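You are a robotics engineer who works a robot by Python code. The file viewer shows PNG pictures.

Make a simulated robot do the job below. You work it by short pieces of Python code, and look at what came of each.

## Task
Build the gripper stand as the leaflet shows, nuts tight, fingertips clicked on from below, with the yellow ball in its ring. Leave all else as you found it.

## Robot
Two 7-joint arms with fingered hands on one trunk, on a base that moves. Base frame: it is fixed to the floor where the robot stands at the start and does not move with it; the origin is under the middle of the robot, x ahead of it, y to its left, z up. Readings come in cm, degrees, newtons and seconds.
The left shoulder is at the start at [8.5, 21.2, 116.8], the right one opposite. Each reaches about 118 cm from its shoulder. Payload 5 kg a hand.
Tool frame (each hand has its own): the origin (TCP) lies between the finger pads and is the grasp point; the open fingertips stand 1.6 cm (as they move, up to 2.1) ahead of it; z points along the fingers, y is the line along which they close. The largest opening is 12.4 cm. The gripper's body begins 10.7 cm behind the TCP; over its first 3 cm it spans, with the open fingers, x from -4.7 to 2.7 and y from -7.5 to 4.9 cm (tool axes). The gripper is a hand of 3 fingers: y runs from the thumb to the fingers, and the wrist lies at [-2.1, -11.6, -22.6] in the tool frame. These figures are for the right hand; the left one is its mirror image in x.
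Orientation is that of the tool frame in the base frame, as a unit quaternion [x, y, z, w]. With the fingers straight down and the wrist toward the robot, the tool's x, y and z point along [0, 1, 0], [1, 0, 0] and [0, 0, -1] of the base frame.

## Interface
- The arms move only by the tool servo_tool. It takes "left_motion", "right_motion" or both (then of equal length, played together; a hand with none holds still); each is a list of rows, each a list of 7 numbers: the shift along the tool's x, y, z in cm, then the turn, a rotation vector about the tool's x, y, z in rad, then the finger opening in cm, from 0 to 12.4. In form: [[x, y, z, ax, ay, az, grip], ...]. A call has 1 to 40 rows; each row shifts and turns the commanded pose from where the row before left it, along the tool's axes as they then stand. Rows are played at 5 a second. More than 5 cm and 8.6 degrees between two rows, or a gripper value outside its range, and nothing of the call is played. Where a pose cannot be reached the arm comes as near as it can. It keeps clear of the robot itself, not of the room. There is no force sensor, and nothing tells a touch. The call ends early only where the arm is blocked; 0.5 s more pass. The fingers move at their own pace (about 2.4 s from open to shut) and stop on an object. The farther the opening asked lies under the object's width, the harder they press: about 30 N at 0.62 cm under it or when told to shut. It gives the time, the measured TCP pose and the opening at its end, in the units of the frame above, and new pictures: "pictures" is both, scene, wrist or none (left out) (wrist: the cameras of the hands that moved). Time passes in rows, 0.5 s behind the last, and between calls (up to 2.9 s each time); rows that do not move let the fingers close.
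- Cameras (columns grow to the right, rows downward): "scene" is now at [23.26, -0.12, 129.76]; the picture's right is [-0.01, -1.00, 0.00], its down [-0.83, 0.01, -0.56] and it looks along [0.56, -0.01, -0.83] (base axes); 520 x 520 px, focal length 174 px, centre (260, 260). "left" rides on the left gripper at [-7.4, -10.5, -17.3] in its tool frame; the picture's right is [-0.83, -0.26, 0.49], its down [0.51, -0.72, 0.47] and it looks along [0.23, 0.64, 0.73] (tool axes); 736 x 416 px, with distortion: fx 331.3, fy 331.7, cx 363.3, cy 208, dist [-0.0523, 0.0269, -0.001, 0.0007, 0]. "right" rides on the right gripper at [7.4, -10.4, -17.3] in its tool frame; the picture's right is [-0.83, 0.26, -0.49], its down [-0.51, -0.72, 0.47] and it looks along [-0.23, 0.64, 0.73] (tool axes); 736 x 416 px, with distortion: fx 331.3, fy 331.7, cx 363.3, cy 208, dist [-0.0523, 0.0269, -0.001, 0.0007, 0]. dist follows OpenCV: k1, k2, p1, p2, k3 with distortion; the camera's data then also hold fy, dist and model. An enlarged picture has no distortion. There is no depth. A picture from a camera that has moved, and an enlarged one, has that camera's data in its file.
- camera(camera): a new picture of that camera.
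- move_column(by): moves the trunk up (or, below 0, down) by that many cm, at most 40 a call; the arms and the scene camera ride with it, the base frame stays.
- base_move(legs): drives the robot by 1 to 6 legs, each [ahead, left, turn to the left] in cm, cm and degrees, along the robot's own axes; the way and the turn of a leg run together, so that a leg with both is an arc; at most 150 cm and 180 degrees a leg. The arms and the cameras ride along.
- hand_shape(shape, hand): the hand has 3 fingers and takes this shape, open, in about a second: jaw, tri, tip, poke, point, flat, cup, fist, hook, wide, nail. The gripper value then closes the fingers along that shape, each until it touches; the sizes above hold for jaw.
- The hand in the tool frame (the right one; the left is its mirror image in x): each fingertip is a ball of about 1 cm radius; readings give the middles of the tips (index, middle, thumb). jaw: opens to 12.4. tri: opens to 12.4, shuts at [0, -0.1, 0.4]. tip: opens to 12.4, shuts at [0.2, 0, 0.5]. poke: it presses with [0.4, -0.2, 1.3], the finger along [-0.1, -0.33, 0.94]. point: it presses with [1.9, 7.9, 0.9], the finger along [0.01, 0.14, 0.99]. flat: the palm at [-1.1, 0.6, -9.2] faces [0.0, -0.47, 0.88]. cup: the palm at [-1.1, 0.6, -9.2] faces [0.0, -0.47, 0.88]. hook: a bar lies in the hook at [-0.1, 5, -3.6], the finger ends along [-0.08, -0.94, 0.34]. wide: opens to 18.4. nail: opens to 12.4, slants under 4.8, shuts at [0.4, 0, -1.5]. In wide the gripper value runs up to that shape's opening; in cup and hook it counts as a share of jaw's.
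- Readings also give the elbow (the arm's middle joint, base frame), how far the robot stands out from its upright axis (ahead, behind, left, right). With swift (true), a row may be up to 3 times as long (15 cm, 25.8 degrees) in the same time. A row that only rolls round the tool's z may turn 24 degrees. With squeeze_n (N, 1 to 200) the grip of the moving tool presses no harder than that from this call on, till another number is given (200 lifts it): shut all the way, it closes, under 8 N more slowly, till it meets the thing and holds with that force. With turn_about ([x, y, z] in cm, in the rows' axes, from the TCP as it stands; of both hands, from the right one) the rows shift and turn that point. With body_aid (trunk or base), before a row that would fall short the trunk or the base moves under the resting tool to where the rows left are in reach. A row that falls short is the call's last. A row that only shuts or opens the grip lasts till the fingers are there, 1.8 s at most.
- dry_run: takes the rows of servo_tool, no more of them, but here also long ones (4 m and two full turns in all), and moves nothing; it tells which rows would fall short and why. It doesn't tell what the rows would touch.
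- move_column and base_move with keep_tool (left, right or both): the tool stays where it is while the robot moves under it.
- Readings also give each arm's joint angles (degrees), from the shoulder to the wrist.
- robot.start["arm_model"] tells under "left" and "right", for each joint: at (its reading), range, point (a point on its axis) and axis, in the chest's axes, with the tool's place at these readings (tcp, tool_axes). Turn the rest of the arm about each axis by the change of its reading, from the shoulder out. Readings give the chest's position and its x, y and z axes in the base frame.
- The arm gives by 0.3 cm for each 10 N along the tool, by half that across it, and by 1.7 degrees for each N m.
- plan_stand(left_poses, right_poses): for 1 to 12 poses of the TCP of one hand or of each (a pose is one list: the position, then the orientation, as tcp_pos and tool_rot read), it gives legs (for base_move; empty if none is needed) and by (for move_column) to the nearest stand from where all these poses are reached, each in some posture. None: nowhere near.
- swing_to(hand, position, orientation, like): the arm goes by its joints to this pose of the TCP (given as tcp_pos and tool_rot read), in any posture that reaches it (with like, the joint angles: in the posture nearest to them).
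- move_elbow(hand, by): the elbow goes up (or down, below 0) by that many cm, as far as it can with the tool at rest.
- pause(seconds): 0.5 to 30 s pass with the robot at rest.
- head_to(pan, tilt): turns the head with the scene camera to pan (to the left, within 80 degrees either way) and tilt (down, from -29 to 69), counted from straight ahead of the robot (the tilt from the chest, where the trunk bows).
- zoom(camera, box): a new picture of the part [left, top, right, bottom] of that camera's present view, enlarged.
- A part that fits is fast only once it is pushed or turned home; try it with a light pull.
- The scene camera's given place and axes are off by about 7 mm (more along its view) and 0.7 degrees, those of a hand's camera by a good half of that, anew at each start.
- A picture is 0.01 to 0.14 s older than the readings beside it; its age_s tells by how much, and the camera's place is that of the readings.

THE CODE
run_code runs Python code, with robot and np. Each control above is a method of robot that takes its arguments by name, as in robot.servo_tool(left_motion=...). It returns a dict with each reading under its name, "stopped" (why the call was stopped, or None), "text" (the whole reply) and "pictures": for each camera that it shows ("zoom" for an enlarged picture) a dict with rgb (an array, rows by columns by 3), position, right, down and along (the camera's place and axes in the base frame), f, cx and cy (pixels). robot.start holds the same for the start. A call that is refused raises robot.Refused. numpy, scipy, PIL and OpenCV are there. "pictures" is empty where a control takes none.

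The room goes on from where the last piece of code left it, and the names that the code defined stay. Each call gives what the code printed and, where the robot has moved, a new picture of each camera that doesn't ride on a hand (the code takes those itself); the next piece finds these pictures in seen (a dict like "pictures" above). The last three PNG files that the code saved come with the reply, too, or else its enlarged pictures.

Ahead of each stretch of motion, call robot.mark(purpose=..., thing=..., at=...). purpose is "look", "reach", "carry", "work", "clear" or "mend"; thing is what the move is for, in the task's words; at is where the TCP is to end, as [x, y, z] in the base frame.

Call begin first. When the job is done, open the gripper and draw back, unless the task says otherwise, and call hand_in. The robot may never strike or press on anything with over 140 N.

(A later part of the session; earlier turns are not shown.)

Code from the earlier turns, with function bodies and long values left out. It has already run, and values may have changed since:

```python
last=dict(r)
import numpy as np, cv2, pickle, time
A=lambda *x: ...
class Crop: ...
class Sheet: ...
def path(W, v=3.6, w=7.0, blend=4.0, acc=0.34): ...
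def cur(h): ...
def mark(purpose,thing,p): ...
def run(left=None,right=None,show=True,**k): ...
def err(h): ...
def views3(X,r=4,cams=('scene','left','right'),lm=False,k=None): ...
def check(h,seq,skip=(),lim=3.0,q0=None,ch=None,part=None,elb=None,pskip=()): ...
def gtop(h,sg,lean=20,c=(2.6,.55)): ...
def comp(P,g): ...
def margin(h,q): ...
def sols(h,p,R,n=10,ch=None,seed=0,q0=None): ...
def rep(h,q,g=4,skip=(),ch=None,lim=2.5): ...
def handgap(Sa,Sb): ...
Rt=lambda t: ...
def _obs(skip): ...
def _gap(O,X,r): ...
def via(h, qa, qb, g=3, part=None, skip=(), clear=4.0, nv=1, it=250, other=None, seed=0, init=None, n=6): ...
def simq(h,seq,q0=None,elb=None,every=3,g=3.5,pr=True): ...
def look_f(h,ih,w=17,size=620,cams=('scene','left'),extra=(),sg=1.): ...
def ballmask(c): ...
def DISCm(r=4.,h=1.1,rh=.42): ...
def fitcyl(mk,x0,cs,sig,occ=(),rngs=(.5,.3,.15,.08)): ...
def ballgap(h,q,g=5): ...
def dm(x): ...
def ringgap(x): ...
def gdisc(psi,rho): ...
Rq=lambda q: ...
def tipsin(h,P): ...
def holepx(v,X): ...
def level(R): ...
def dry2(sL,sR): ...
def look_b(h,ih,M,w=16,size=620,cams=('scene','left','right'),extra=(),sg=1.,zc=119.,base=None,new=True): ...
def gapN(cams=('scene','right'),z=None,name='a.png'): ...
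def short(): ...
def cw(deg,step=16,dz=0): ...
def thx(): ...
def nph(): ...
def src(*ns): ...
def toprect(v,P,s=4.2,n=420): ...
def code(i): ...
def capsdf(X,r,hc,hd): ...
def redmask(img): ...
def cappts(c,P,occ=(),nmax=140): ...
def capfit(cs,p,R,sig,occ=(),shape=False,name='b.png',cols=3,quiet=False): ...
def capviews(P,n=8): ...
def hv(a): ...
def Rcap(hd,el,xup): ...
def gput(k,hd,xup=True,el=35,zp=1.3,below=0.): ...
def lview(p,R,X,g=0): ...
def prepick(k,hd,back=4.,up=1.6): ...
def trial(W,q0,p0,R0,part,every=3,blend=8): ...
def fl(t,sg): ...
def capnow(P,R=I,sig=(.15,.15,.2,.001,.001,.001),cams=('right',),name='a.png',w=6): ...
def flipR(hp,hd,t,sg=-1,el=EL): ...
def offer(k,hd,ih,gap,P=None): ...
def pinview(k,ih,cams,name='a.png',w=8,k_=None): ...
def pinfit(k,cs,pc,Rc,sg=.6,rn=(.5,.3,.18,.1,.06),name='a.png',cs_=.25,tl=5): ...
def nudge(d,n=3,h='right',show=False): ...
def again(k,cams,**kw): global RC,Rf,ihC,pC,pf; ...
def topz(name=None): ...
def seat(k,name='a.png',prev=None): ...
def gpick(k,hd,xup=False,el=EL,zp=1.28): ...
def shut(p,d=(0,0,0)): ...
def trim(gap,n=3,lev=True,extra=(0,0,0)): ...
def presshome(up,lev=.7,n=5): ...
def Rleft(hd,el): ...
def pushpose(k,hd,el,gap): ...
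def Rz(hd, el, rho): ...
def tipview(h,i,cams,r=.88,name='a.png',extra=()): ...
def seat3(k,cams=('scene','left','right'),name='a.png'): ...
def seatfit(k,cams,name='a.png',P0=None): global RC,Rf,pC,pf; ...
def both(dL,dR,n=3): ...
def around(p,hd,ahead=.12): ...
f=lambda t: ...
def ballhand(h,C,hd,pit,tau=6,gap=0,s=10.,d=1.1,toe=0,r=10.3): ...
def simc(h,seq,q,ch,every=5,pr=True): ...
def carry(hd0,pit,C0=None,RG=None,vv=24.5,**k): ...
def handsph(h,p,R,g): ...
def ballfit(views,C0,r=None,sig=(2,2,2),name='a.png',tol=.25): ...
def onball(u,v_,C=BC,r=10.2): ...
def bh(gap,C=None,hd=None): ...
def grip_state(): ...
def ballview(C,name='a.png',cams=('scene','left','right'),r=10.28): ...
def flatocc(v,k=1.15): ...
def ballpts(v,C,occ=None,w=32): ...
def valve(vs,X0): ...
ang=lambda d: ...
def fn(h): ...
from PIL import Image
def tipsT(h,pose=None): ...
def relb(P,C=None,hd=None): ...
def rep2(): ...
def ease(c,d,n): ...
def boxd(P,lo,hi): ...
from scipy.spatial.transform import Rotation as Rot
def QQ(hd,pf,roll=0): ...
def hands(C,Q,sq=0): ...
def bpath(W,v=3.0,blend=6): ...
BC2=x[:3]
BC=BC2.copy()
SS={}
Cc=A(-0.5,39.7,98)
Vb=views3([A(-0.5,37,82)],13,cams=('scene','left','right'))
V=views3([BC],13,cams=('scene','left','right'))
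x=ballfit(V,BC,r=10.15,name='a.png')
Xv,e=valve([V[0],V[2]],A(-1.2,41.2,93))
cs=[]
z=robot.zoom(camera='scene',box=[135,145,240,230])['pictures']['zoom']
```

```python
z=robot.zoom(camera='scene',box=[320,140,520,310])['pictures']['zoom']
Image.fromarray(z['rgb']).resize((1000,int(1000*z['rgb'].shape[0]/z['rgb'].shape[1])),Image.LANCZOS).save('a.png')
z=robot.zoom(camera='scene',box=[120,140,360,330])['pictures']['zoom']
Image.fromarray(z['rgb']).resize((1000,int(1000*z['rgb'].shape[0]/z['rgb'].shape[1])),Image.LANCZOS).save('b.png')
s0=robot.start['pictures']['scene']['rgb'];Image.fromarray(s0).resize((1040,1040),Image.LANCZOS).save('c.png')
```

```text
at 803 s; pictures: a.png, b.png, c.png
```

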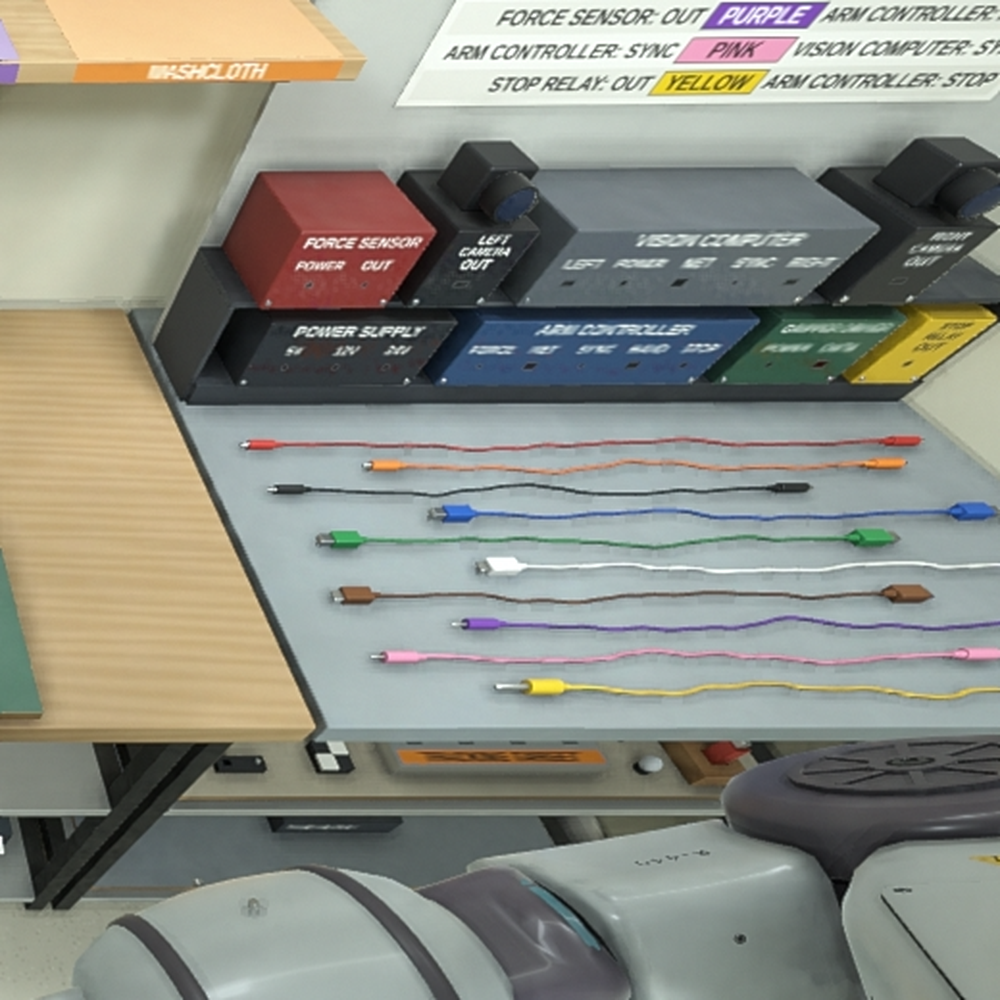

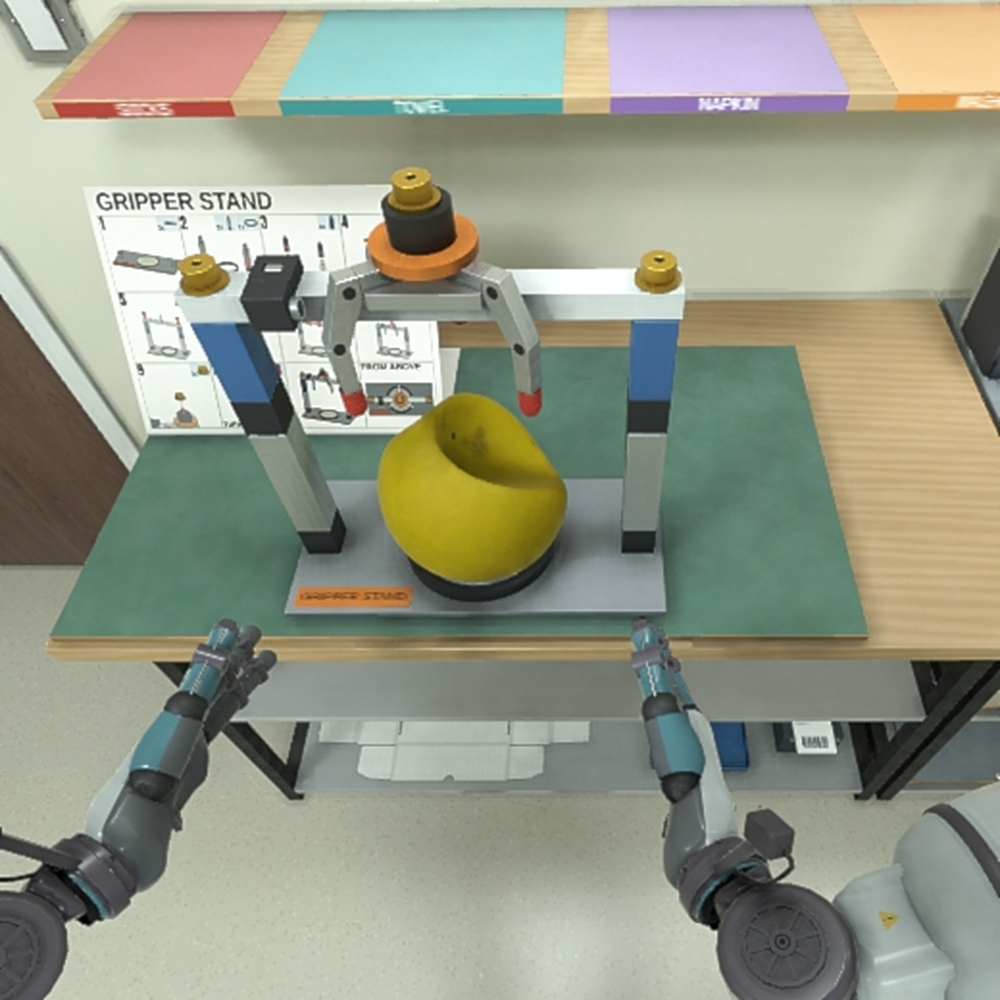

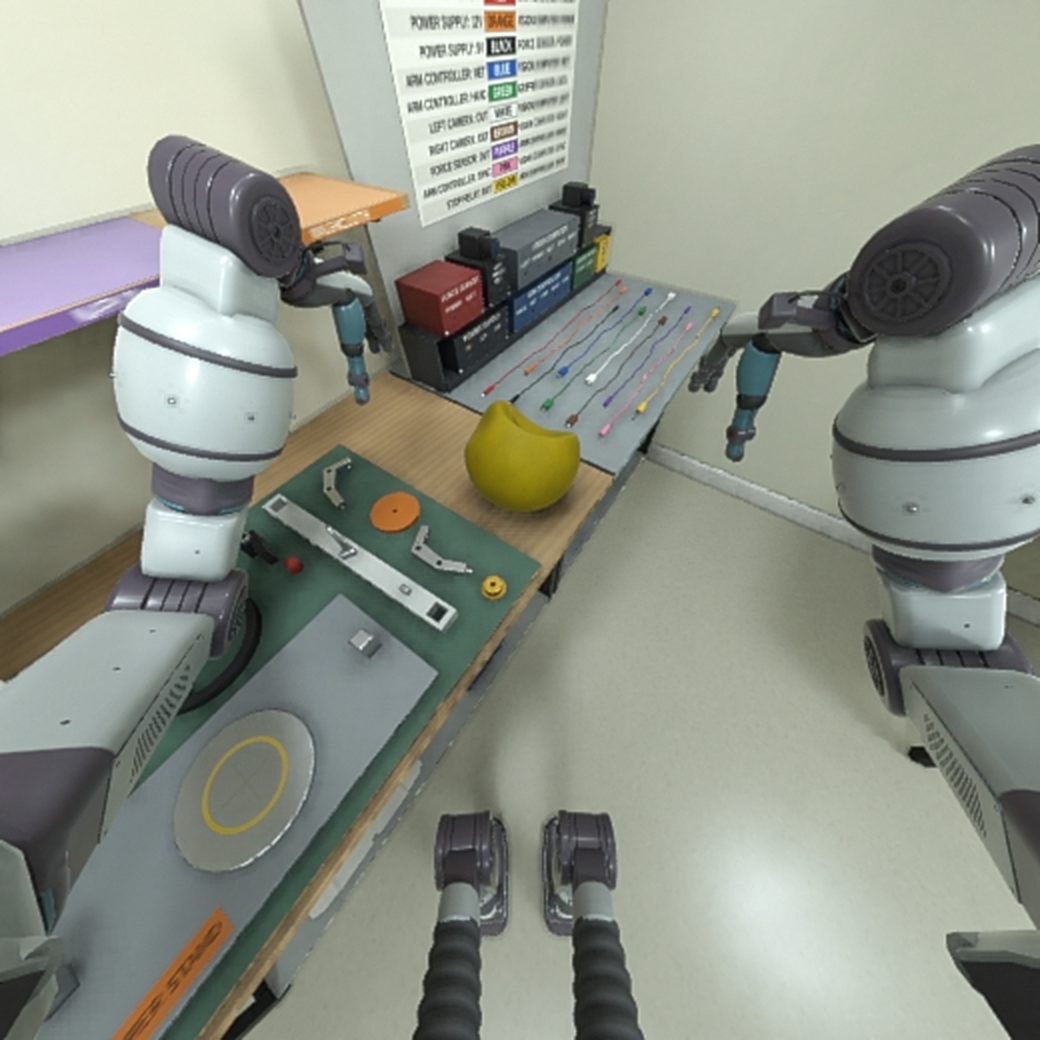

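Request:
hand_in()

```text
Handed in.
```

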